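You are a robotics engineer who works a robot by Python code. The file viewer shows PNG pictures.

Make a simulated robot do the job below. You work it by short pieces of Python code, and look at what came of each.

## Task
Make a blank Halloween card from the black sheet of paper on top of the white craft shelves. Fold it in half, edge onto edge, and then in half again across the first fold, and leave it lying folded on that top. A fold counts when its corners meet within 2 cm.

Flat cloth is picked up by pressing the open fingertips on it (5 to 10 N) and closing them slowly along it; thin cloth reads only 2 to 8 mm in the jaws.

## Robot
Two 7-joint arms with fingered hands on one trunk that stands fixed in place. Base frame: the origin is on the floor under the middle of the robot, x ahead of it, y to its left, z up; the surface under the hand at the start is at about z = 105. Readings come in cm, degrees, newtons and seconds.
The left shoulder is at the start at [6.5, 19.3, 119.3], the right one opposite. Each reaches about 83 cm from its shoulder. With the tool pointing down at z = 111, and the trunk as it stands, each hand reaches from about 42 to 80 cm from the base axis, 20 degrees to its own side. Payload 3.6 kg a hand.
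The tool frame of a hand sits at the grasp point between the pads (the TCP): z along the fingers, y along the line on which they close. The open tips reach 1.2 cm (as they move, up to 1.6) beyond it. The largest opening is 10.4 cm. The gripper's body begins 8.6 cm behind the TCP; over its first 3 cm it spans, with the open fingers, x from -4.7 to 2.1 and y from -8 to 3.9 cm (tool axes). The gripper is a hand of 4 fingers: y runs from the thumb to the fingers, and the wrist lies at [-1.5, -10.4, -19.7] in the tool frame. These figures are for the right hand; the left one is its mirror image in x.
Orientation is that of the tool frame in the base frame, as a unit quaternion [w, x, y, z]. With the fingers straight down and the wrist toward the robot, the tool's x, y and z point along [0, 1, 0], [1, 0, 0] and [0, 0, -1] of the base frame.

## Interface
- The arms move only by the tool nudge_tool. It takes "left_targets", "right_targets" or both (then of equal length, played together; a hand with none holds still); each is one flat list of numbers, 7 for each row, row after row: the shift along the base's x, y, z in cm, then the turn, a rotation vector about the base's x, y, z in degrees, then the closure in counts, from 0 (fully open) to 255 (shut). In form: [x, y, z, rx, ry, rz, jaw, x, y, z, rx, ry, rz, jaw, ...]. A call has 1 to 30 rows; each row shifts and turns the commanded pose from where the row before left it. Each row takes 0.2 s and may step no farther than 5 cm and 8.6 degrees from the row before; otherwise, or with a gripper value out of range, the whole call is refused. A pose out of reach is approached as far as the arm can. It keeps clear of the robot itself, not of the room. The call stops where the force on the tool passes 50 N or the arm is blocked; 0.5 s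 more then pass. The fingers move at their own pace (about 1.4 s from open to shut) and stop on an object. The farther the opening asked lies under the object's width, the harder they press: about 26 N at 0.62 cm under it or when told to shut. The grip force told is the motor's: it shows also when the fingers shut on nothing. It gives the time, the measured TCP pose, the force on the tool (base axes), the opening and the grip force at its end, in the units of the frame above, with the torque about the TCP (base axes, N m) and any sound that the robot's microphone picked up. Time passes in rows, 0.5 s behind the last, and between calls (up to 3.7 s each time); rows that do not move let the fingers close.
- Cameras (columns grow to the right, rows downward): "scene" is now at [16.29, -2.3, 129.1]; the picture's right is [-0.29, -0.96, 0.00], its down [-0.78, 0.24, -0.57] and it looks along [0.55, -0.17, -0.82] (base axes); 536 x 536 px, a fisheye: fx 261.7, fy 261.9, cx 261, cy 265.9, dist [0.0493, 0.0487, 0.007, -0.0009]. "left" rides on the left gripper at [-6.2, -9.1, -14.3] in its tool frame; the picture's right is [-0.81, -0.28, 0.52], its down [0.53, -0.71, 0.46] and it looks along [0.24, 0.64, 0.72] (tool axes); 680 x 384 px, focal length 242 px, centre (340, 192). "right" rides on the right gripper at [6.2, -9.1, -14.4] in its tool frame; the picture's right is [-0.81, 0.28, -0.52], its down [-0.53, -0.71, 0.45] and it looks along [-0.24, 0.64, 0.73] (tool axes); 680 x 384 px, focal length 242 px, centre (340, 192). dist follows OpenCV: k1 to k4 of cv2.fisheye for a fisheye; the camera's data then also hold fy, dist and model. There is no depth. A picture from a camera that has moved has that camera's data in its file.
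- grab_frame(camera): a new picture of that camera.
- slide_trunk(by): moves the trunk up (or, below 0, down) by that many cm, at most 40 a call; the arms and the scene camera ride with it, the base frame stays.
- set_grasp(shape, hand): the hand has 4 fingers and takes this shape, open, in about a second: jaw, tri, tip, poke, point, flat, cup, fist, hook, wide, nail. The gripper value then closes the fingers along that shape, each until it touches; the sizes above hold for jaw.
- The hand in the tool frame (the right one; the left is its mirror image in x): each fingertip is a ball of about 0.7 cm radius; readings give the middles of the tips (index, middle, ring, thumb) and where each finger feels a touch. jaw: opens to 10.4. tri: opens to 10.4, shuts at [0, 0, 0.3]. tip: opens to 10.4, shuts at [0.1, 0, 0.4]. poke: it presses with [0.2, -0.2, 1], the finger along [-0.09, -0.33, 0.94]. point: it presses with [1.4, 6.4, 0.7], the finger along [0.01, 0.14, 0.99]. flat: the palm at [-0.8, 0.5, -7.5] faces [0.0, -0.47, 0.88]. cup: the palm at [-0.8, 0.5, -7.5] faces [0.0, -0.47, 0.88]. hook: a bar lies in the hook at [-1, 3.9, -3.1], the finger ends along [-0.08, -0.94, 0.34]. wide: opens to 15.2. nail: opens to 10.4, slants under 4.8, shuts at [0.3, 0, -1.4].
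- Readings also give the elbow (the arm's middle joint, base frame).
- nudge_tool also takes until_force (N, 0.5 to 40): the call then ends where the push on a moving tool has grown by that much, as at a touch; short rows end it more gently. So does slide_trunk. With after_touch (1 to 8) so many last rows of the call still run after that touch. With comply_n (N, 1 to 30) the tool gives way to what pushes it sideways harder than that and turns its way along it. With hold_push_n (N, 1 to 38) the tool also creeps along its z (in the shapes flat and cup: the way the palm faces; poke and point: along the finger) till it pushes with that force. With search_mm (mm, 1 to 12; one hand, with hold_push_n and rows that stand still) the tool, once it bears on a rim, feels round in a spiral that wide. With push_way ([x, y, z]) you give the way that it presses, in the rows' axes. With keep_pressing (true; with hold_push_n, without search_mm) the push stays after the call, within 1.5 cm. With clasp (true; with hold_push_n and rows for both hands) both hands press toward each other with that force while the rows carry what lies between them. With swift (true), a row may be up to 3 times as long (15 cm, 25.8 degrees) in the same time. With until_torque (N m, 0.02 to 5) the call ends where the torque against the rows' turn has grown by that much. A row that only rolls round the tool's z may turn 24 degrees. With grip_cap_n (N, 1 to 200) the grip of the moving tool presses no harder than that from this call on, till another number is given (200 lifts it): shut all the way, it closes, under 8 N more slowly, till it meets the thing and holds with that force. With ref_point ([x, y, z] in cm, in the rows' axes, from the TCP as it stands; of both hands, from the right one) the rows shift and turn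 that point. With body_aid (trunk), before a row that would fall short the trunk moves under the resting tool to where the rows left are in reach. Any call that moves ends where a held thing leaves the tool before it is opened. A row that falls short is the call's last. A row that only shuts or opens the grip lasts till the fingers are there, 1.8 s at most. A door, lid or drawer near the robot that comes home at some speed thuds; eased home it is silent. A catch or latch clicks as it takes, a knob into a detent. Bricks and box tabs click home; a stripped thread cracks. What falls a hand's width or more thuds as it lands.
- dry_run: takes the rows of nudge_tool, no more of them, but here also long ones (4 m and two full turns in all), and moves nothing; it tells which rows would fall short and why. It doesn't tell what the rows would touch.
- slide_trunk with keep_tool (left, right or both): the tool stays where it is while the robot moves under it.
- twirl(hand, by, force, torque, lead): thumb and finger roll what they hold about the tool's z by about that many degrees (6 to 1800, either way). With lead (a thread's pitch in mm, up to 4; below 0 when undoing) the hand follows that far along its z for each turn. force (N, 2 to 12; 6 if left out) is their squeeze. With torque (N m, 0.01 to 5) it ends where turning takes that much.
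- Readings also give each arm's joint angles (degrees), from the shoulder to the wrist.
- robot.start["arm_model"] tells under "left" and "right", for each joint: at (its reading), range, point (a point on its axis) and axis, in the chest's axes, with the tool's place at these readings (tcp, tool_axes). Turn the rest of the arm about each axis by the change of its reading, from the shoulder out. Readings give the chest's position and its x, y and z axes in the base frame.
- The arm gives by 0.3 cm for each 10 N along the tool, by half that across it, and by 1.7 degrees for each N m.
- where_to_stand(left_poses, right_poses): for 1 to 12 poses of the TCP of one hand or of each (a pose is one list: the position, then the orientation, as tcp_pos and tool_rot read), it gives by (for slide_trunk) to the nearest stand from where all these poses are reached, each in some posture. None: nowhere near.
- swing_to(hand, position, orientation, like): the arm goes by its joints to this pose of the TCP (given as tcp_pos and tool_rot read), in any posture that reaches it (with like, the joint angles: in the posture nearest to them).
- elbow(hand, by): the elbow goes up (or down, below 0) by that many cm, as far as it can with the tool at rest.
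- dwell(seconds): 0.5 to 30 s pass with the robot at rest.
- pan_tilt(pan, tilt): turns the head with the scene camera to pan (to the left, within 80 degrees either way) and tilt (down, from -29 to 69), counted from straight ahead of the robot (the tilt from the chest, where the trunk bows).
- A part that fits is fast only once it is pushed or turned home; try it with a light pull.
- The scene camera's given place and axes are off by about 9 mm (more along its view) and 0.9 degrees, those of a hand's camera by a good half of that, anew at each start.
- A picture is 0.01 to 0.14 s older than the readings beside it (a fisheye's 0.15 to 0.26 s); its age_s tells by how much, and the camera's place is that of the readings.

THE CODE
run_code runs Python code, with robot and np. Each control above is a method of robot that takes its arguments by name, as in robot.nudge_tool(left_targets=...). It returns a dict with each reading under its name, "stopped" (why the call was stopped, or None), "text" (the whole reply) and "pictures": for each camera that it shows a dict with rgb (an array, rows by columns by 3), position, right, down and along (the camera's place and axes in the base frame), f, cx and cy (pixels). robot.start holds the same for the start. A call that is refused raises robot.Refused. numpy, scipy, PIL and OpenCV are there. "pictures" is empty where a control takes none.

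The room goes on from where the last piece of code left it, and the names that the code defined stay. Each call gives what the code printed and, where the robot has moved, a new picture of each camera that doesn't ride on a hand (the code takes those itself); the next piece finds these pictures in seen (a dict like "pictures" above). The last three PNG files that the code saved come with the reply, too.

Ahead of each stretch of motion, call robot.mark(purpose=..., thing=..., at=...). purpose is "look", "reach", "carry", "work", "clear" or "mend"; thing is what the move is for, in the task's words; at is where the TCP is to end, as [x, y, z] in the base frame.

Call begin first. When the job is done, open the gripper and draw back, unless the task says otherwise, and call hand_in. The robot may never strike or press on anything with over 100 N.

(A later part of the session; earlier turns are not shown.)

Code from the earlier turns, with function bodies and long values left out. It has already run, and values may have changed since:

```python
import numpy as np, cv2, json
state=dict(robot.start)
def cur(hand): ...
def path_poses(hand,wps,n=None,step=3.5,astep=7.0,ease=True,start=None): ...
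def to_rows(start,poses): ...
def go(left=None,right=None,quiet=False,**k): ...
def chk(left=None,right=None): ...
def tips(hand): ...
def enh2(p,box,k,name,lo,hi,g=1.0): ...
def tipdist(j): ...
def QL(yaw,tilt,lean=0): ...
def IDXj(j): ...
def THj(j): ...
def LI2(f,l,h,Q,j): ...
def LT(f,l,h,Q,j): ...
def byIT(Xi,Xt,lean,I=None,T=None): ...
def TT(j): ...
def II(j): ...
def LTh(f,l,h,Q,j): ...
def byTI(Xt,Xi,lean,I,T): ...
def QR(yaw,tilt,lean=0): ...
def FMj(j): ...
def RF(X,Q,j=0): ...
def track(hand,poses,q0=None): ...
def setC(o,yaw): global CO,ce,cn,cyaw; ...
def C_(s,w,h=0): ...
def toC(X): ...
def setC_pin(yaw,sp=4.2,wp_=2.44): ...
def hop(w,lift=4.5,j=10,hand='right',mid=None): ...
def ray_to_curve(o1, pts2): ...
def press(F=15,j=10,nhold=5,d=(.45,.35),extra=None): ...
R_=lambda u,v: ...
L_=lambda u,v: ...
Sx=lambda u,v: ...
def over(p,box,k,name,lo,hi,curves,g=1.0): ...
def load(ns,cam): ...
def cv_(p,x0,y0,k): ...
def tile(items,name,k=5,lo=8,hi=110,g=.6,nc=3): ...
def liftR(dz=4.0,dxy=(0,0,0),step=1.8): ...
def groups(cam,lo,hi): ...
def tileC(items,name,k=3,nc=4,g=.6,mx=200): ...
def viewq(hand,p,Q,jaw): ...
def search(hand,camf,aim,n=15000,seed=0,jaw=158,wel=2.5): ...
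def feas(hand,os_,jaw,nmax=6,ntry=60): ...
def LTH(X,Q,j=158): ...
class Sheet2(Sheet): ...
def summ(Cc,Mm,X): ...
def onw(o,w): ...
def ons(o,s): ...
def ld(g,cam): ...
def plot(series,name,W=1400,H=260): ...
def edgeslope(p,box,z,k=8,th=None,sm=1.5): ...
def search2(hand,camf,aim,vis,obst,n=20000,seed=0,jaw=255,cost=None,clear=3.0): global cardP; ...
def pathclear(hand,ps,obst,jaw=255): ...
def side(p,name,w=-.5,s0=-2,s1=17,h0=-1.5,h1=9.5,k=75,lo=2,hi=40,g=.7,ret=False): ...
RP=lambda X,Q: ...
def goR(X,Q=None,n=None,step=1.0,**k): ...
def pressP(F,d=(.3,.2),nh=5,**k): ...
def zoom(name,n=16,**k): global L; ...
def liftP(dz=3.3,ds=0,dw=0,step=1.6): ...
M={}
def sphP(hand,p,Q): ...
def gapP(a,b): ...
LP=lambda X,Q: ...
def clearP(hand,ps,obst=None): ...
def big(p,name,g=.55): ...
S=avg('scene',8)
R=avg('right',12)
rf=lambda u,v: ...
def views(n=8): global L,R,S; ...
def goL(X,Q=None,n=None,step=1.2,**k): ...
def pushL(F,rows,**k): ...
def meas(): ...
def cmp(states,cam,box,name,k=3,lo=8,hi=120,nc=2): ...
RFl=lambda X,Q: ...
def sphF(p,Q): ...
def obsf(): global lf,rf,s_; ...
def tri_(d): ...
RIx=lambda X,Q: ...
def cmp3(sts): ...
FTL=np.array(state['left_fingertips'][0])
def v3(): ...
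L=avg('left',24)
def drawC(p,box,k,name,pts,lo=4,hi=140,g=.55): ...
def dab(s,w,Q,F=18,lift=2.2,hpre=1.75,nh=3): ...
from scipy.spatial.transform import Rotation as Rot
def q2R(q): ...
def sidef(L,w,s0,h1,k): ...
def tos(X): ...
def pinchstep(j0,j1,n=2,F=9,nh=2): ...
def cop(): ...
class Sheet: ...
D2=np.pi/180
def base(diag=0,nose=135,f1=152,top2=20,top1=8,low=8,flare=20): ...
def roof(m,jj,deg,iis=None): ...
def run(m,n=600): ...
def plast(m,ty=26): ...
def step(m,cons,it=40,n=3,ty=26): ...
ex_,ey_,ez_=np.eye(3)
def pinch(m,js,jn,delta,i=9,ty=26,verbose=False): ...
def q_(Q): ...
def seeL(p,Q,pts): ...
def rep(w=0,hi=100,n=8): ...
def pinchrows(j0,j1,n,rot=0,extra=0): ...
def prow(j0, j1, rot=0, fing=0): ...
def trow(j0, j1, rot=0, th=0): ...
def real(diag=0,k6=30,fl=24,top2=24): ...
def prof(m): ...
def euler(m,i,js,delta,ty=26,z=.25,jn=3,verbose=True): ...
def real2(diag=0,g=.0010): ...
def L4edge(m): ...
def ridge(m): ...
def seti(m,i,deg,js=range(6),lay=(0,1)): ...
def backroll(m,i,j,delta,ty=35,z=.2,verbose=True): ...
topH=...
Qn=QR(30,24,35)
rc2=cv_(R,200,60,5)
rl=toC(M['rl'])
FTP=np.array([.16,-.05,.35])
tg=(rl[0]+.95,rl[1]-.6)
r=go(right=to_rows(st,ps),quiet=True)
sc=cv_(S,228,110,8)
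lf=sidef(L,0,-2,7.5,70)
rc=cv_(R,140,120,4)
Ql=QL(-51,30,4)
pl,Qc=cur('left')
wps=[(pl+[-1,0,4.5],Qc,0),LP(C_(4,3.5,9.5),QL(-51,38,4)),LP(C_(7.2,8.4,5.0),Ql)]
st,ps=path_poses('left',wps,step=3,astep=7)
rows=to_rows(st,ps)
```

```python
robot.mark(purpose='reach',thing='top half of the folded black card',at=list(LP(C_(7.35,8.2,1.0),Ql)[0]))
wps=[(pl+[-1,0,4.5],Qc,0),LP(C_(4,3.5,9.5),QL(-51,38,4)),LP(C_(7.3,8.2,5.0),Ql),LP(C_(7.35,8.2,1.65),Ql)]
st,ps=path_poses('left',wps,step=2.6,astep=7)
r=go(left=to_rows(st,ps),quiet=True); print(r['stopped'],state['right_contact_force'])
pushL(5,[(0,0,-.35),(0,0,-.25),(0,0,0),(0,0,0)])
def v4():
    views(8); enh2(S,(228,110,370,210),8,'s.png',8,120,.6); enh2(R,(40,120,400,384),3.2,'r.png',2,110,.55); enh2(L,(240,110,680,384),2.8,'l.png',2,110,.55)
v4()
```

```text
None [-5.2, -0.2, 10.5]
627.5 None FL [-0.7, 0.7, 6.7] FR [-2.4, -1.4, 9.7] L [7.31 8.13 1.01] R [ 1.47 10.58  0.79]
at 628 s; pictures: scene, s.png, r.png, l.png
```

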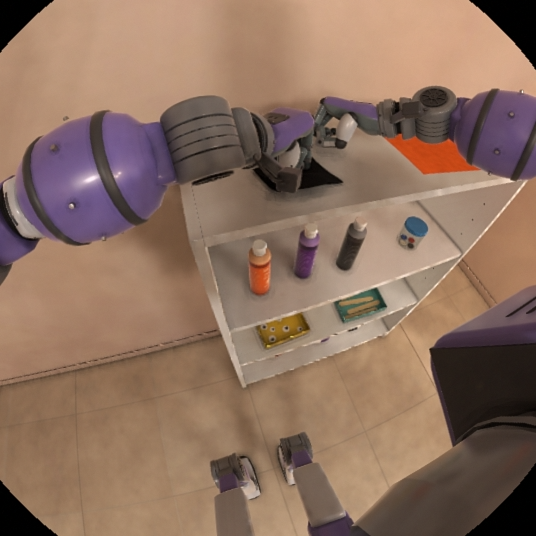

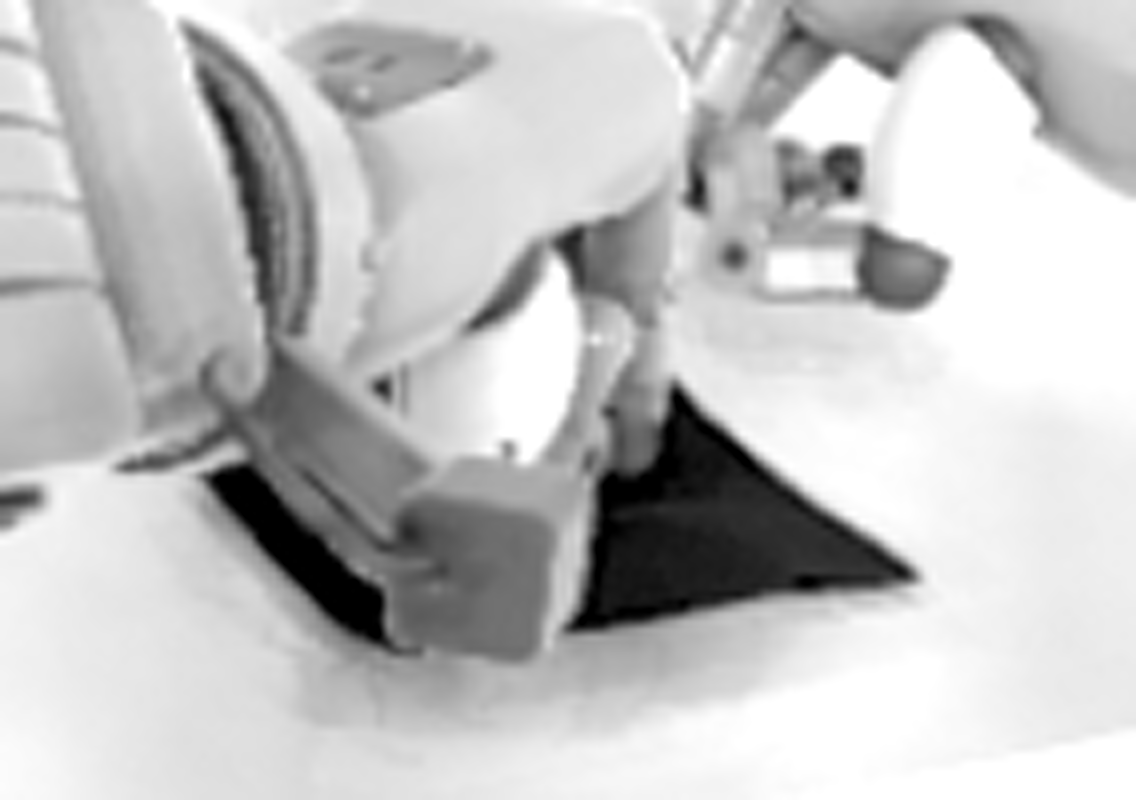

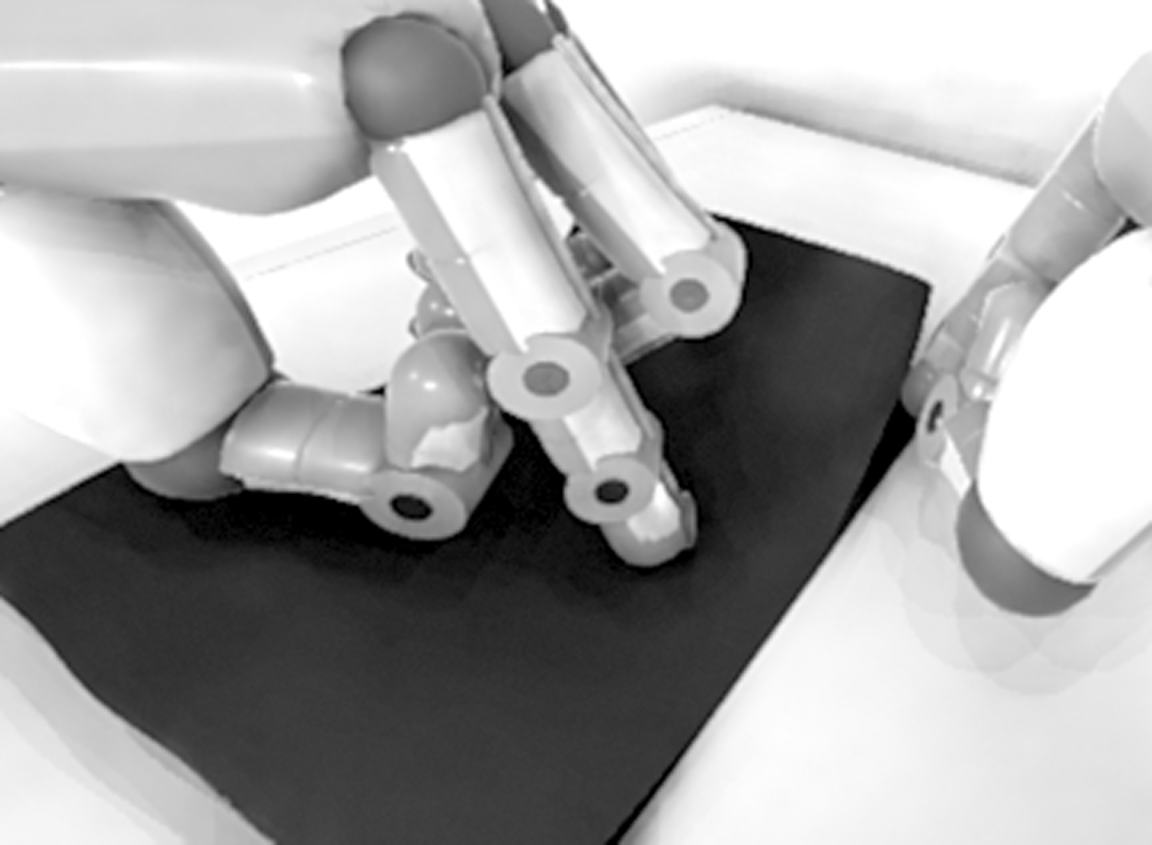

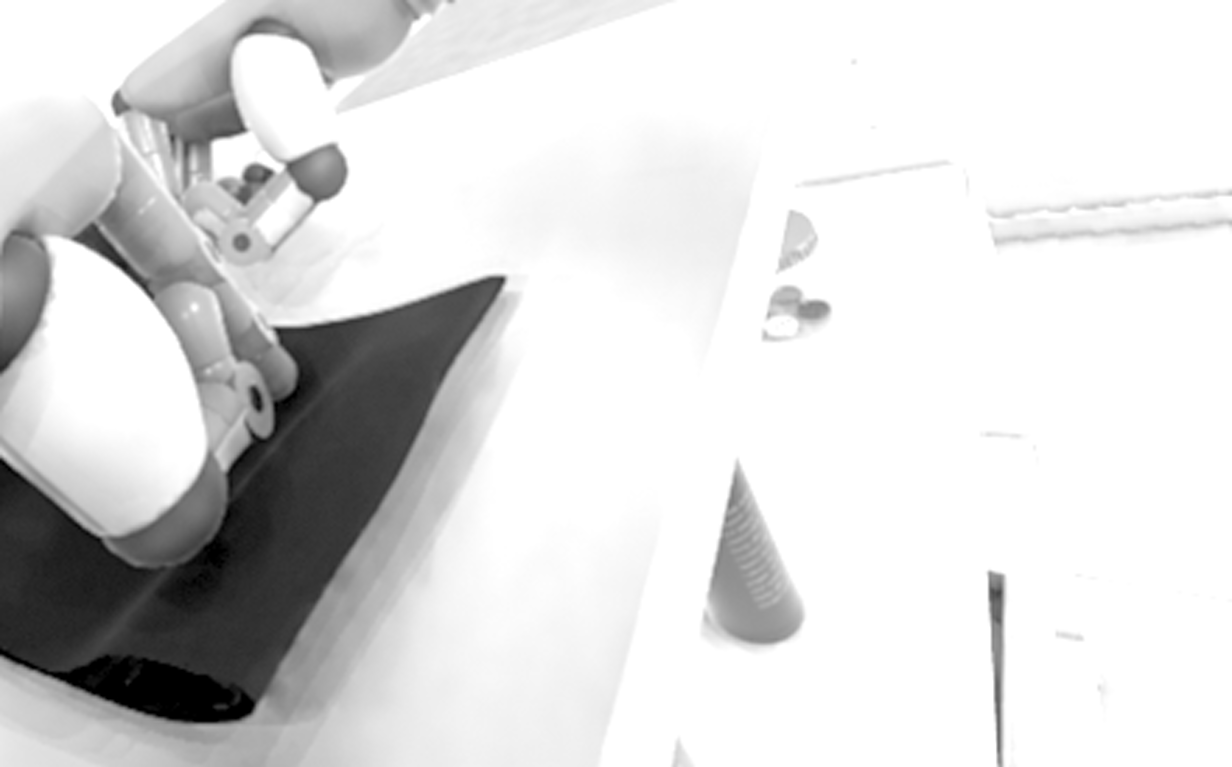

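```python
def dragL(ds,dw=0,n=4,F=5,Q1=None,nh=1):
    p,Qc=cur('left'); rp=list(tips('left')[0]-p)
    rv=np.zeros(3) if Q1 is None else Rot.from_matrix(Q1@Qc.T).as_rotvec()/D2/n
    d=(-ce*ds-cn*dw)/n
    r=go(left=[[d[0],d[1],0,*rv,0]]*n+[[0]*7]*nh,ref_point=rp,hold_push_n=F,push_way=[0,0,-1],keep_pressing=True,quiet=True)
    print(r['time'],r['stopped'],'FL',state['left_contact_force'],'FR',state['right_contact_force'],'L',toC(tips('left')[0]),'R',toC(tips('right')[0]))
robot.mark(purpose='work',thing='spine of the folded black card',at=list(LP(C_(10.3,8.2,1.0),Ql)[0]))
dragL(1.5,Q1=QL(-51,22,4))
v4()
```

```text
629.1 None FL [0.9, 0.2, 6.7] FR [-2.0, -0.7, 10.0] L [8.65 8.32 0.95] R [ 1.4  10.57  0.85]
at 629 s; pictures: scene, s.png, r.png, l.png
```

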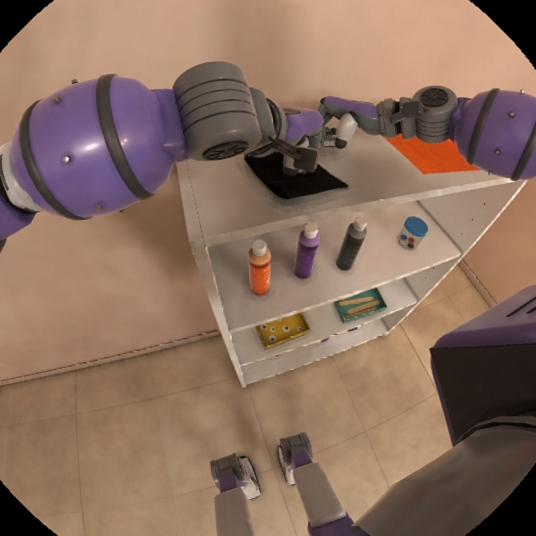

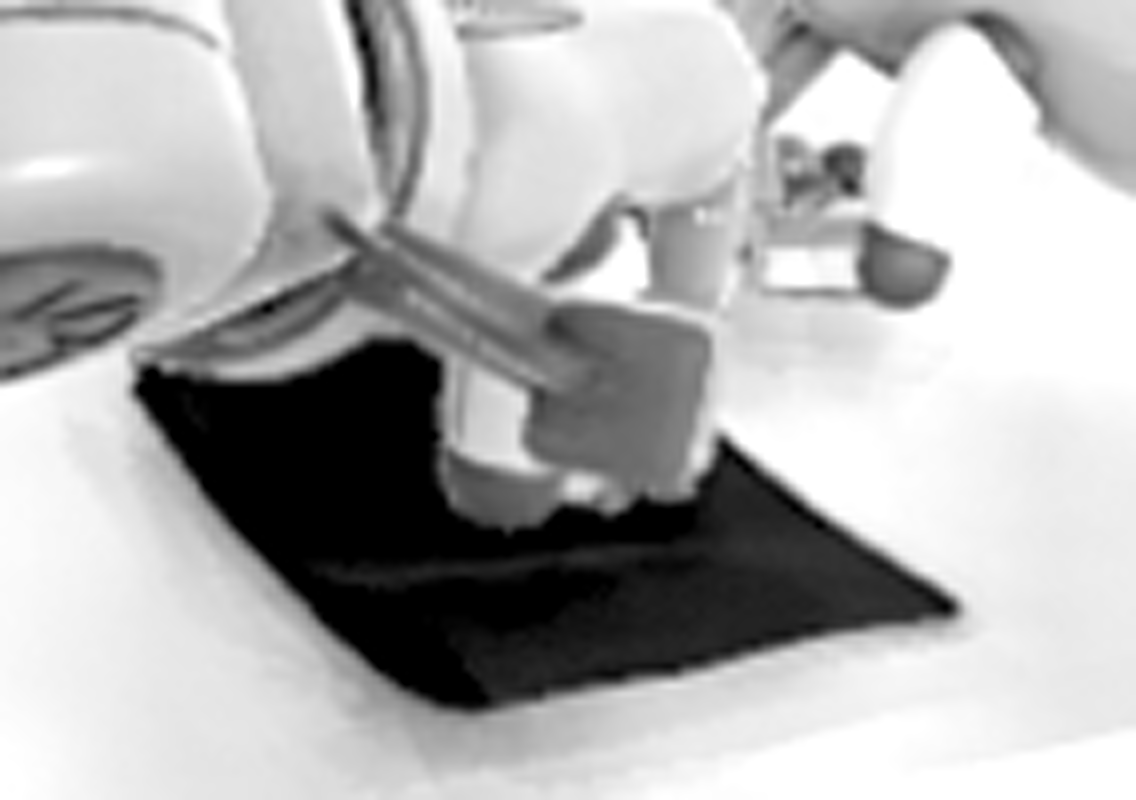

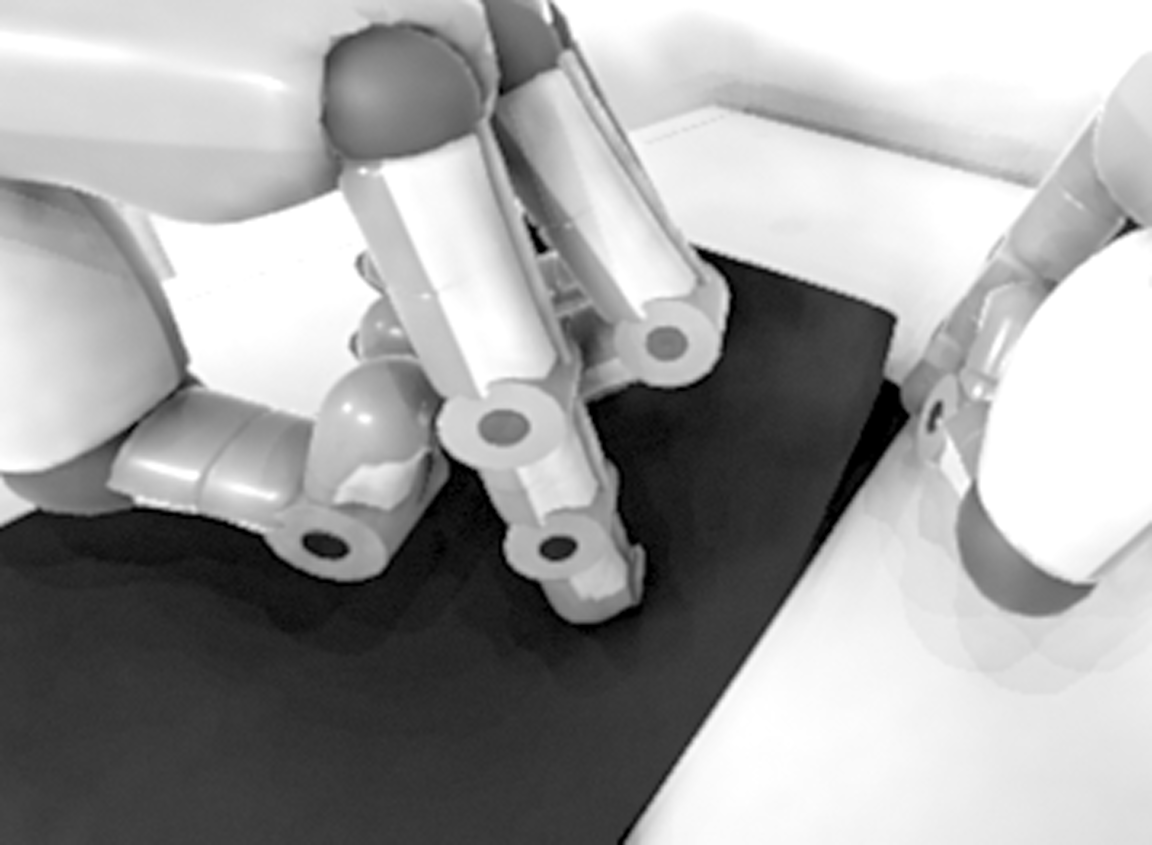

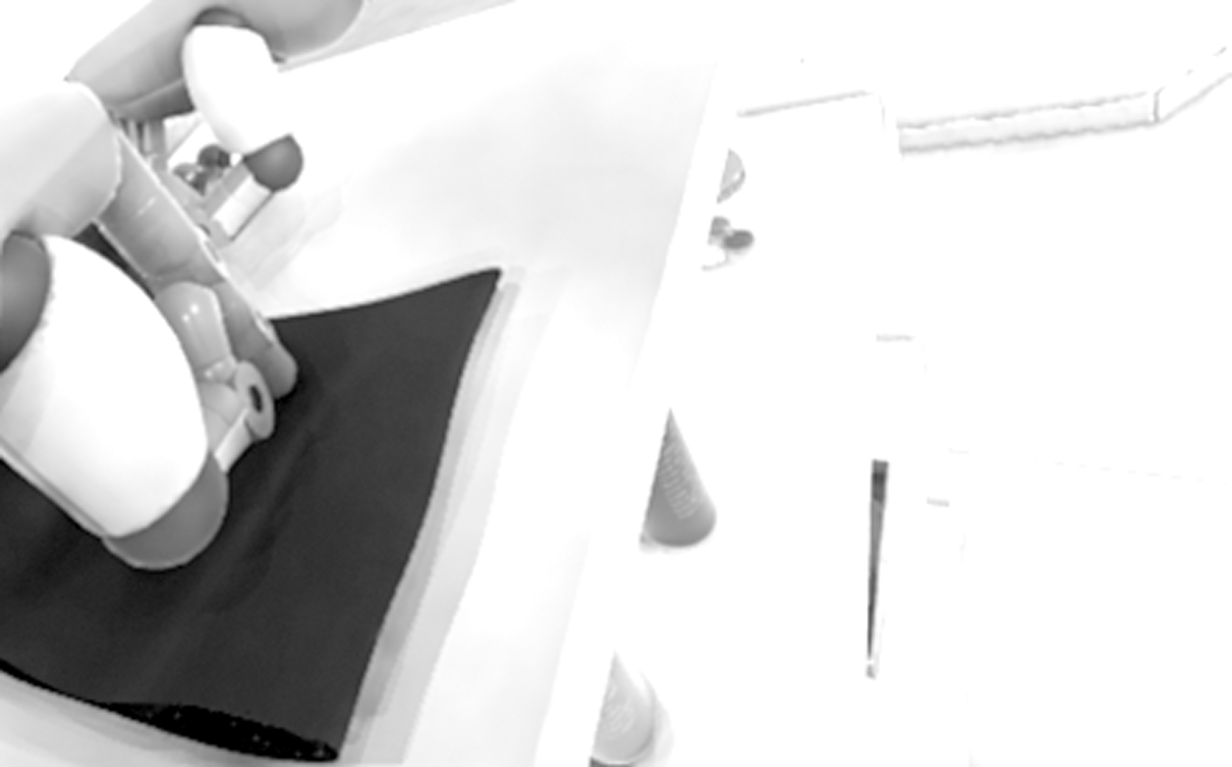

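```python
import time
v4()
```

```text
at 629 s; pictures: s.png, r.png, l.png
```

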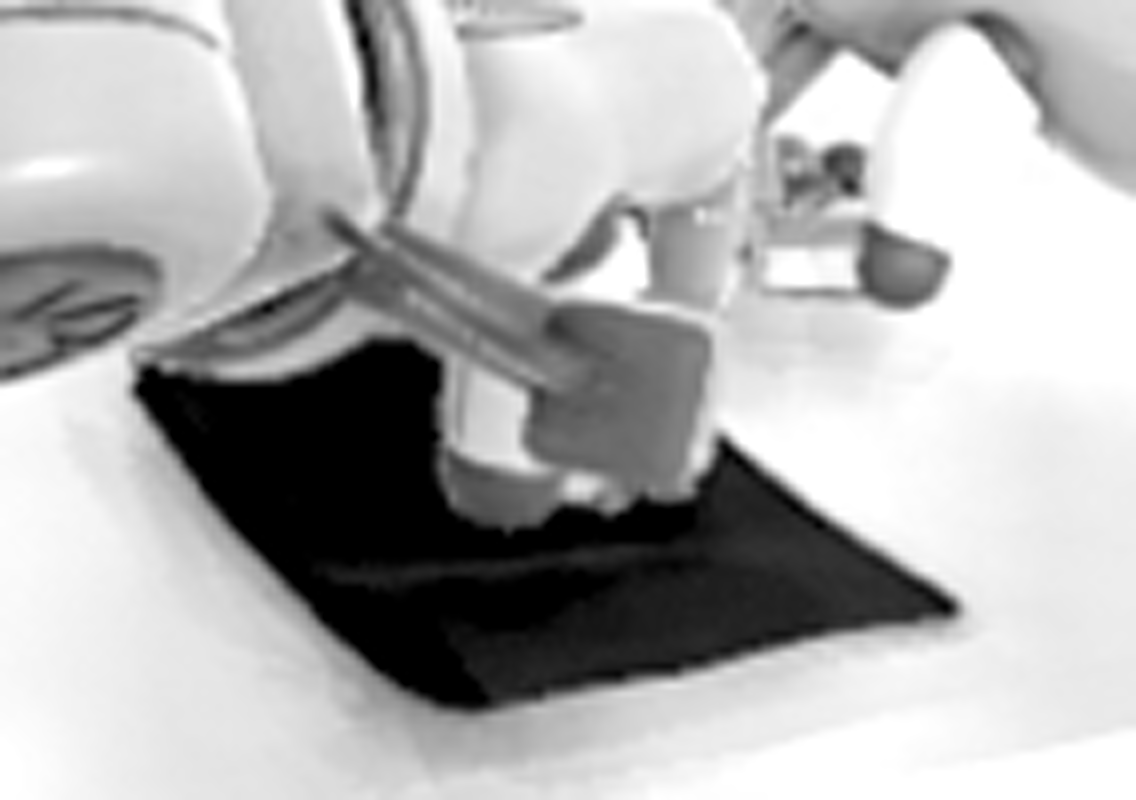

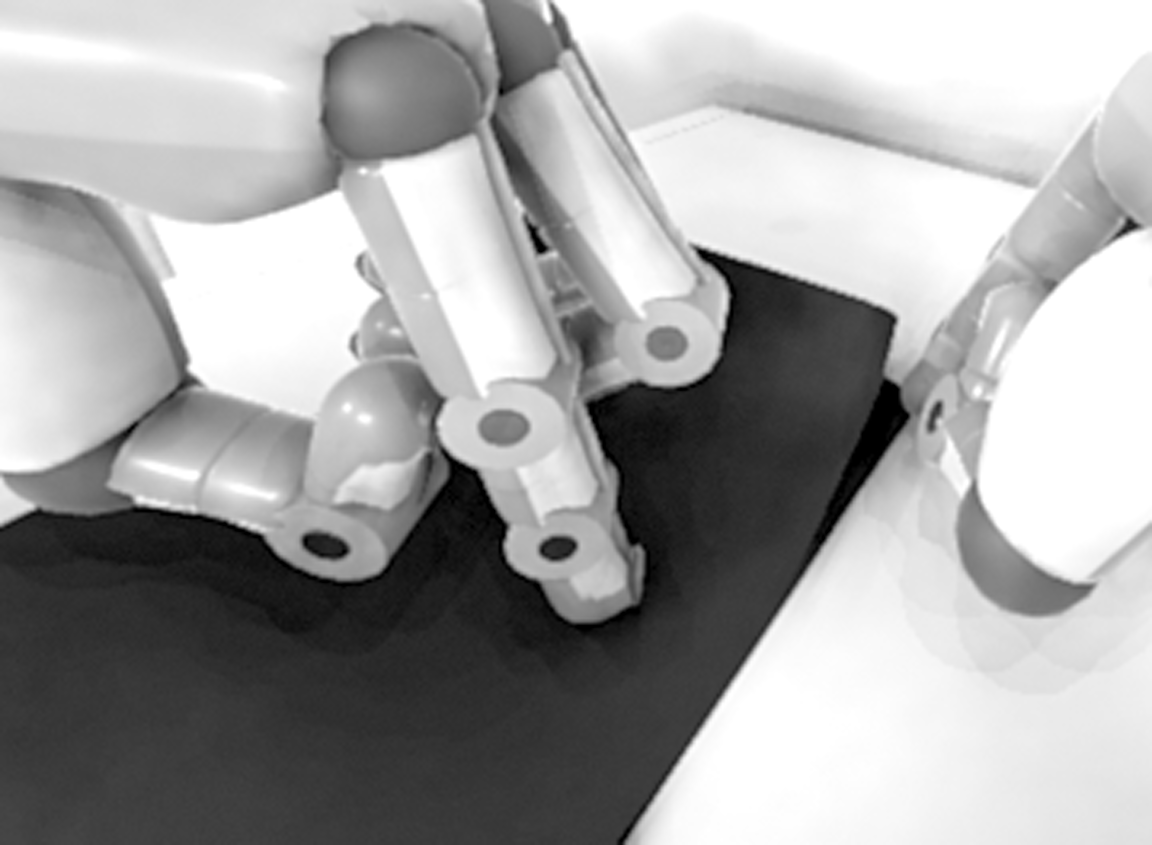

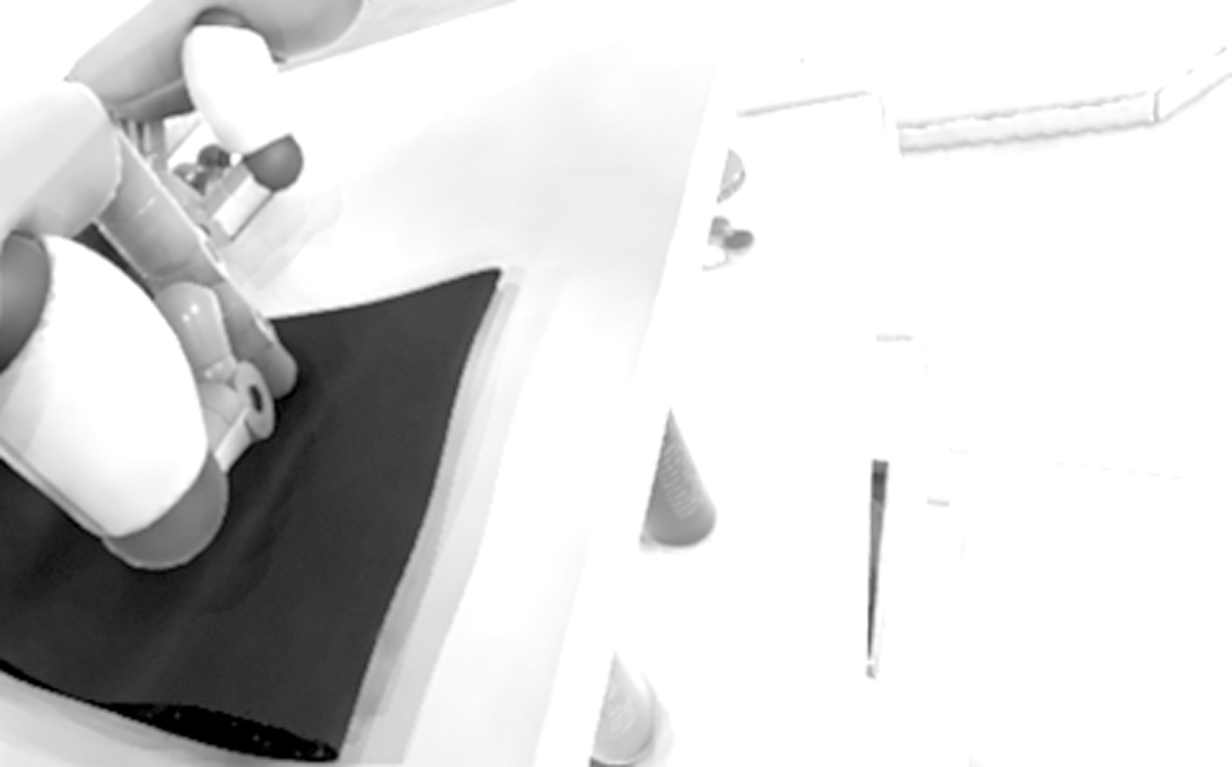

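```python
for nose in (135,145,150,155):
  for g in (.0010,.002):
    m=base(nose=nose,top2=0,top1=0,low=0,flare=0); m.g=g; print(nose,g,run(m))
```

```text
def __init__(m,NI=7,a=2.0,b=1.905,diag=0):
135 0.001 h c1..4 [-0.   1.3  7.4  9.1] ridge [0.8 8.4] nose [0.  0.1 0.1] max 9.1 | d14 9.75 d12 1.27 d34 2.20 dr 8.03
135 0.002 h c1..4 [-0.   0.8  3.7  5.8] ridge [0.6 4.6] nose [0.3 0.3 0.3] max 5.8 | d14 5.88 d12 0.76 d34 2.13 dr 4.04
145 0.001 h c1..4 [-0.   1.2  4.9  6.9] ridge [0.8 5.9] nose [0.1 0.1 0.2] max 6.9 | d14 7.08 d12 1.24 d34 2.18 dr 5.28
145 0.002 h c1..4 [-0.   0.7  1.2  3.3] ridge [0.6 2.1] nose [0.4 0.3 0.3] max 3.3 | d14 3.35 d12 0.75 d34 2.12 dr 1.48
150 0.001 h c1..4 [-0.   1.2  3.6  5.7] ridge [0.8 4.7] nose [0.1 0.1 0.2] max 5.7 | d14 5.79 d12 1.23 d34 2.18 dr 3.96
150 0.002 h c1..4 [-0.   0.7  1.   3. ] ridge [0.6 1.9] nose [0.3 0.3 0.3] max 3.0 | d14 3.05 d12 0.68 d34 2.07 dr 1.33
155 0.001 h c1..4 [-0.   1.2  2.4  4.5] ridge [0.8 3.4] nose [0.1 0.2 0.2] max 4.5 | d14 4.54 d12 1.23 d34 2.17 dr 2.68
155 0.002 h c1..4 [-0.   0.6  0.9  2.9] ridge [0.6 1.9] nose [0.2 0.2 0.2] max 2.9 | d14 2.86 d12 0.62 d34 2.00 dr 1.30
at 629 s; pictures: none, as the robot has not moved
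```

```python
def setj(m,j,deg,sgn_top=1):
    # kink along s at column j, all four layers, same geometric sense
    lo=list(range(0,7)); hi=list(range(7,14))
    m.t0[m.line_j(j,lo)]+=deg*D2; m.t0[m.line_j(12-j,lo)]-=deg*D2
    m.t0[m.line_j(j,hi)]-=deg*D2; m.t0[m.line_j(12-j,hi)]+=deg*D2
def closeit(m,js=(3,)):
    m.cons=[(m.id(i,j),-ez_,-.3,30,True) for i in (9,11,13,14) for j in js]; m.solve(120); m.cons=[]
t0=time.time()
m=real2(); print('real2',run(m))
for j in (2,3,4):
  for deg in (25,-25,35,-35):
    m=real2(); setj(m,j,deg); closeit(m,(j,)); print(j,deg,run(m,300),round(time.time()-t0))
```

```text
real2 h c1..4 [0.3 1.8 4.3 6.4] ridge [0.5 4.9] nose [0.8 0.6 0.5] max 6.4 | d14 6.23 d12 1.43 d34 2.21 dr 4.47
2 25 h c1..4 [1.4 2.3 2.7 4.6] ridge [0.5 1.7] nose [0.7 0.5 0.4] max 4.6 | d14 3.33 d12 0.95 d34 1.97 dr 1.26 8
2 -25 h c1..4 [0.2 1.1 5.8 7.7] ridge [0.3 7.2] nose [0.7 0.5 0.2] max 7.7 | d14 7.85 d12 0.99 d34 2.21 dr 7.12 9
2 35 h c1..4 [2.  2.6 2.9 4.3] ridge [0.6 1.4] nose [1.3 0.3 0.5] max 4.3 | d14 2.39 d12 0.62 d34 1.44 dr 0.82 11
2 -35 h c1..4 [0.1 0.6 0.8 3.1] ridge [0.1 2.6] nose [0.7 1.  0.2] max 3.2 | d14 3.04 d12 0.57 d34 2.40 dr 2.54 14
3 25 h c1..4 [1.  2.5 6.4 8.6] ridge [1.5 7.5] nose [0.  0.4 0.9] max 8.6 | d14 8.39 d12 1.54 d34 2.72 dr 6.26 17
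3 -25 h c1..4 [0.2 1.3 5.6 7.5] ridge [0.3 6.8] nose [0.9 0.6 0.1] max 7.5 | d14 7.58 d12 1.07 d34 2.23 dr 6.69 20
3 35 h c1..4 [1.5 1.6 2.  3.5] ridge [1.7 2.3] nose [0.7 0.1 1.8] max 3.5 | d14 2.17 d12 0.25 d34 1.57 dr 0.66 23
3 -35 h c1..4 [0.1 0.7 0.9 2.4] ridge [0. 1.] nose [1.3 1.7 0.2] max 2.9 | d14 2.25 d12 0.57 d34 1.50 dr 1.01 25
4 25 h c1..4 [0.8 2.  2.3 5. ] ridge [1.3 2.9] nose [0.3 0.4 1. ] max 5.0 | d14 4.43 d12 1.24 d34 2.83 dr 1.64 28
4 -25 h c1..4 [0.2 1.  2.3 4.1] ridge [0. 3.] nose [1.2 0.8 0.2] max 4.1 | d14 3.90 d12 0.86 d34 1.82 dr 2.99 31
4 35 h c1..4 [0.8 1.7 2.1 4.2] ridge [1.8 2.5] nose [0.2 0.1 1.6] max 4.2 | d14 3.65 d12 1.00 d34 2.25 dr 0.73 34
4 -35 h c1..4 [0.2 1.1 1.4 3.1] ridge [0.  0.9] nose [1.8 1.6 0.1] max 3.1 | d14 2.99 d12 1.01 d34 1.73 dr 0.92 37
at 629 s; pictures: none, as the robot has not moved
```

```python
def setmax(m,i,deg,js=range(6)):
    a=m.line_i(i,js); m.t0[a]=np.maximum(m.t0[a],deg*D2)
    a=m.line_i(i,[11-j for j in js]); m.t0[a]=np.minimum(m.t0[a],-deg*D2)
t0=time.time()
for des in [{11:0},{11:10},{11:20},{11:30},{10:20},{10:30},{12:30},{11:0,13:0},{11:20,13:0},{11:15,10:15},{11:10,12:10,13:10,10:10},{11:0,13:0,9:35},{11:20,12:0,13:0,10:0}]:
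    m=real2()
    for i,d in des.items(): setmax(m,i,d)
    closeit(m,(0,3,6)); print(des,run(m,400),round(time.time()-t0))
```

```text
{11: 0} h c1..4 [0.3 1.7 1.9 3.2] ridge [0.5 1.9] nose [1.  0.8 0.6] max 3.2 | d14 2.89 d12 1.30 d34 1.33 dr 1.39 4
{11: 10} h c1..4 [0.3 1.6 1.7 2.9] ridge [0.5 1.8] nose [0.9 0.7 0.6] max 2.9 | d14 2.58 d12 1.29 d34 1.17 dr 1.32 7
{11: 20} h c1..4 [0.3 1.7 1.6 2.4] ridge [0.5 1.6] nose [0.8 0.6 0.5] max 2.9 | d14 2.19 d12 1.35 d34 0.83 dr 1.18 11
{11: 30} h c1..4 [0.3 1.2 1.2 1.8] ridge [0.5 1.2] nose [0.6 0.6 0.5] max 2.9 | d14 1.66 d12 0.90 d34 0.62 dr 1.00 14
{10: 20} h c1..4 [0.3 1.4 1.5 3.2] ridge [0.5 1.7] nose [0.8 0.6 0.5] max 3.2 | d14 2.95 d12 1.03 d34 1.75 dr 1.32 18
{10: 30} h c1..4 [0.3 0.9 0.9 2.5] ridge [0.5 1.2] nose [0.6 0.6 0.5] max 2.8 | d14 2.34 d12 0.55 d34 1.67 dr 0.91 22
{12: 30} h c1..4 [0.3 1.1 1.1 2.4] ridge [0.5 1.4] nose [0.9 0.8 0.6] max 2.5 | d14 2.14 d12 0.78 d34 1.35 dr 0.96 26
{11: 0, 13: 0} h c1..4 [0.3 1.6 1.6 3.4] ridge [0.5 2.3] nose [0.9 0.7 0.6] max 3.4 | d14 3.12 d12 1.26 d34 1.84 dr 1.79 29
{11: 20, 13: 0} h c1..4 [0.3 1.5 1.6 2.6] ridge [0.5 2. ] nose [0.7 0.6 0.5] max 3.4 | d14 2.36 d12 1.20 d34 1.06 dr 1.58 33
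{11: 15, 10: 15} h c1..4 [0.3 1.4 1.3 2. ] ridge [0.5 1.3] nose [0.6 0.5 0.4] max 3.0 | d14 1.89 d12 1.09 d34 0.70 dr 1.09 37
{11: 10, 12: 10, 13: 10, 10: 10} h c1..4 [0.3 1.  1.1 1.7] ridge [0.5 1.6] nose [0.5 0.5 0.5] max 3.1 | d14 1.61 d12 0.65 d34 0.63 dr 1.29 41
{11: 0, 13: 0, 9: 35} h c1..4 [0.3 0.8 0.8 2.1] ridge [0.5 1.8] nose [0.4 0.5 0.5] max 2.5 | d14 1.87 d12 0.43 d34 1.33 dr 1.40 45
{11: 20, 12: 0, 13: 0, 10: 0} h c1..4 [0.3 1.5 1.6 2.6] ridge [0.5 2. ] nose [0.7 0.6 0.5] max 3.4 | d14 2.36 d12 1.20 d34 1.06 dr 1.58 48
at 629 s; pictures: none, as the robot has not moved
```

```python
print(state['left_contact_force'],state['right_contact_force'],toC(tips('left')[0]),toC(tips('right')[0]))
def pleat(m,iA,jsA,iB,jsB,delta,ty=32,z=.25,verbose=True):
    P0=m.P.copy(); vA=[m.id(iA,j) for j in jsA]; vB=[m.id(iB,j) for j in jsB]; vs=vA+vB; h0=[m.X[v,2] for v in vs]
    for f in (.5,1):
        step(m,[(v,-ez_,-(h+(z-h)*f),100,True) for v,h in zip(vs,h0)]+[(vA[0],ex_,m.X[vA[0],0],1,False),(vA[0],ey_,m.X[vA[0],1],1,False),(vB[0],ey_,m.X[vB[0],1],1,False)],ty=ty)
    x0=[m.X[v].copy() for v in vs]; m.P=P0[P0[:,2]!=1]
    for k in range(iA+1,iB):
        for j in range(13): m.X[m.id(k,j),2]+=.6*np.sin(np.pi*(k-iA)/(iB-iA))
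    floor=[(m.id(k,j),ez_,.1,100,True) for k in range(8,15) for j in range(13)]
    low=[(m.id(k,j),-ez_,-.15,100,True) for k,js in ((14-iA,jsA),(14-iB,jsB)) for j0 in js for j in (j0,12-j0) if k<7]
    Fm=0
    for d in np.linspace(0,delta,int(delta/.3)+2)[1:]:
        c=floor+low
        for v,x in zip(vs,x0): c=c+[(v,ez_,z,100,False),(v,ex_,x[0]-(d if v in vB else 0),30,False),(v,ey_,x[1],10,False)]
        step(m,c,ty=ty,it=30); Fm=max(Fm,sum(30*(m.X[v,0]-(x[0]-d)) for v,x in zip(vs,x0) if v in vB)*.29)
    if verbose:
        for j in (0,3,6): print('   loaded j',j,[np.round(m.X[m.id(k,j)][[0,2]],1).tolist() for k in range(7,15)],'F',round(Fm,1))
    for d in np.linspace(delta,0,6)[1:-1]:
        m.cons=floor+low+[(v,ex_,x[0],30,False) for v,x in zip(vs,x0) if v in vA]+[(v,-ex_,-(x[0]-d),30,True) for v,x in zip(vs,x0) if v in vB]; m.solve(30)
    m.cons=floor; m.solve(100); m.P=P0; m.cons=[]; m.solve(400)
def rest(m):
    for nm,js,sg in (('L4',range(6),1),('L3',range(6,12),-1)):
        print('   ',nm,[int(round(sg*m.t0[m.line_i(i,js)].mean()/D2)) for i in range(7,14)])
t0=time.time()
m0=real2(); run(m0)
import copy
def fresh():
    m=real2(); m.X=m0.X.copy(); return m
for iA,iB,dl in [(9,13,1.4),(9,13,2.2),(8,13,2.5),(9,14,2.5),(8,14,4)]:
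    m=fresh(); pleat(m,iA,[3],iB,[3],dl); print(iA,iB,dl,m.report(),round(time.time()-t0)); rest(m)
```

```text
[0.9, 0.2, 6.7] [-2.0, -0.7, 10.0] [8.65 8.32 0.95] [ 1.4  10.57  0.85]
   loaded j 0 [[-14.2, 0.4], [-12.2, 0.8], [-10.2, 1.0], [-8.3, 0.7], [-6.3, 1.0], [-4.9, 2.4], [-3.7, 0.8], [-1.8, 0.4]] F 2.1
   loaded j 3 [[-14.4, 0.1], [-12.4, 0.2], [-10.3, 0.3], [-8.4, 0.6], [-6.4, 0.9], [-4.6, 1.8], [-3.3, 0.3], [-1.4, 0.8]] F 2.1
   loaded j 6 [[-14.5, 0.2], [-12.5, 0.4], [-10.5, 0.5], [-8.5, 0.6], [-6.5, 0.7], [-4.5, 0.8], [-2.6, 1.1], [-0.6, 1.5]] F 2.1
9 13 1.4 h c1..4 [0.3 1.8 3.7 5.5] ridge [0.6 4.8] nose [0.8 0.7 0.5] max 5.5 | d14 5.27 d12 1.45 d34 1.87 dr 4.27 8
    L4 [135, 0, 17, 0, -23, 35, -34]
    L3 [135, 0, 17, 0, 0, 0, -25]
   loaded j 0 [[-14.2, 0.2], [-12.3, 0.8], [-10.3, 1.2], [-8.3, 1.0], [-6.4, 1.5], [-5.0, 2.9], [-3.9, 1.2], [-2.0, 0.5]] F 2.6
   loaded j 3 [[-14.4, 0.0], [-12.4, 0.1], [-10.4, 0.3], [-8.5, 0.8], [-6.6, 1.4], [-4.8, 2.2], [-4.1, 0.4], [-2.3, 1.3]] F 2.6
   loaded j 6 [[-14.7, 0.1], [-12.7, 0.3], [-10.7, 0.7], [-8.8, 1.0], [-6.8, 1.2], [-4.8, 1.0], [-2.8, 1.2], [-0.9, 1.6]] F 2.6
9 13 2.2 h c1..4 [0.3 1.8 3.6 5.3] ridge [0.6 5.2] nose [0.8 0.7 0.5] max 5.4 | d14 5.14 d12 1.44 d34 1.85 dr 4.70 13
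    L4 [135, 0, 17, 0, -23, 42, -36]
    L3 [135, 0, 17, 0, 0, 1, -24]
   loaded j 0 [[-14.4, -0.0], [-12.4, 0.1], [-10.7, 1.2], [-8.9, 2.1], [-7.0, 2.7], [-5.2, 2.0], [-3.9, 0.4], [-2.0, 0.1]] F 2.3
   loaded j 3 [[-14.1, -0.0], [-12.1, 0.3], [-10.8, 1.8], [-9.1, 3.0], [-7.1, 3.1], [-5.6, 1.9], [-4.4, 0.3], [-2.4, 0.1]] F 2.3
   loaded j 6 [[-13.8, 0.0], [-12.1, 1.1], [-11.0, 2.7], [-9.3, 3.7], [-7.3, 3.3], [-6.0, 1.8], [-4.8, 0.2], [-2.8, 0.1]] F 2.3
8 13 2.5 h c1..4 [0.3 1.8 3.4 4.7] ridge [0.5 3.7] nose [0.8 0.6 0.5] max 4.7 | d14 4.48 d12 1.46 d34 1.42 dr 3.21 17
    L4 [135, 0, 17, 1, 4, 0, -34]
    L3 [135, 0, 17, 1, 7, 0, -25]
   loaded j 0 [[-14.4, 0.1], [-12.4, 0.4], [-10.4, 0.5], [-8.4, 0.4], [-6.5, 1.0], [-5.1, 2.4], [-3.5, 1.3], [-1.7, 0.4]] F 2.0
   loaded j 3 [[-14.3, 0.0], [-12.3, 0.1], [-10.3, 0.3], [-8.4, 1.1], [-6.7, 2.2], [-5.1, 3.3], [-4.0, 1.7], [-2.6, 0.2]] F 2.0
   loaded j 6 [[-14.2, 0.1], [-12.2, 0.5], [-10.4, 1.3], [-8.7, 2.3], [-7.0, 3.4], [-5.1, 4.0], [-3.8, 2.6], [-2.3, 1.3]] F 2.0
9 14 2.5 h c1..4 [0.3 1.8 2.3 3.2] ridge [0.5 2.6] nose [0.8 0.6 0.5] max 3.8 | d14 3.00 d12 1.49 d34 0.90 dr 2.12 22
    L4 [135, 0, 17, 0, -23, 47, -34]
    L3 [135, 0, 17, 0, 0, 43, -25]
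   loaded j 0 [[-14.2, -0.0], [-12.2, 0.2], [-10.4, 1.1], [-8.6, 2.0], [-6.9, 3.1], [-5.0, 3.7], [-3.9, 2.1], [-2.6, 0.6]] F 1.2
   loaded j 3 [[-14.0, -0.0], [-12.0, 0.3], [-10.5, 1.7], [-9.0, 2.9], [-7.2, 3.9], [-5.2, 4.0], [-4.8, 2.1], [-4.0, 0.2]] F 1.2
   loaded j 6 [[-13.9, 0.0], [-12.1, 1.0], [-10.8, 2.5], [-9.3, 3.8], [-7.4, 4.5], [-5.5, 4.2], [-5.0, 2.2], [-4.0, 0.5]] F 1.2
8 14 4 h c1..4 [0.3 1.8 1.9 2.5] ridge [0.5 1.8] nose [0.7 0.6 0.5] max 3.3 | d14 2.30 d12 1.46 d34 0.67 dr 1.46 26
    L4 [135, 0, 17, 0, -5, 39, -34]
    L3 [135, 0, 17, 0, 1, 40, -25]
at 629 s; pictures: none, as the robot has not moved
```

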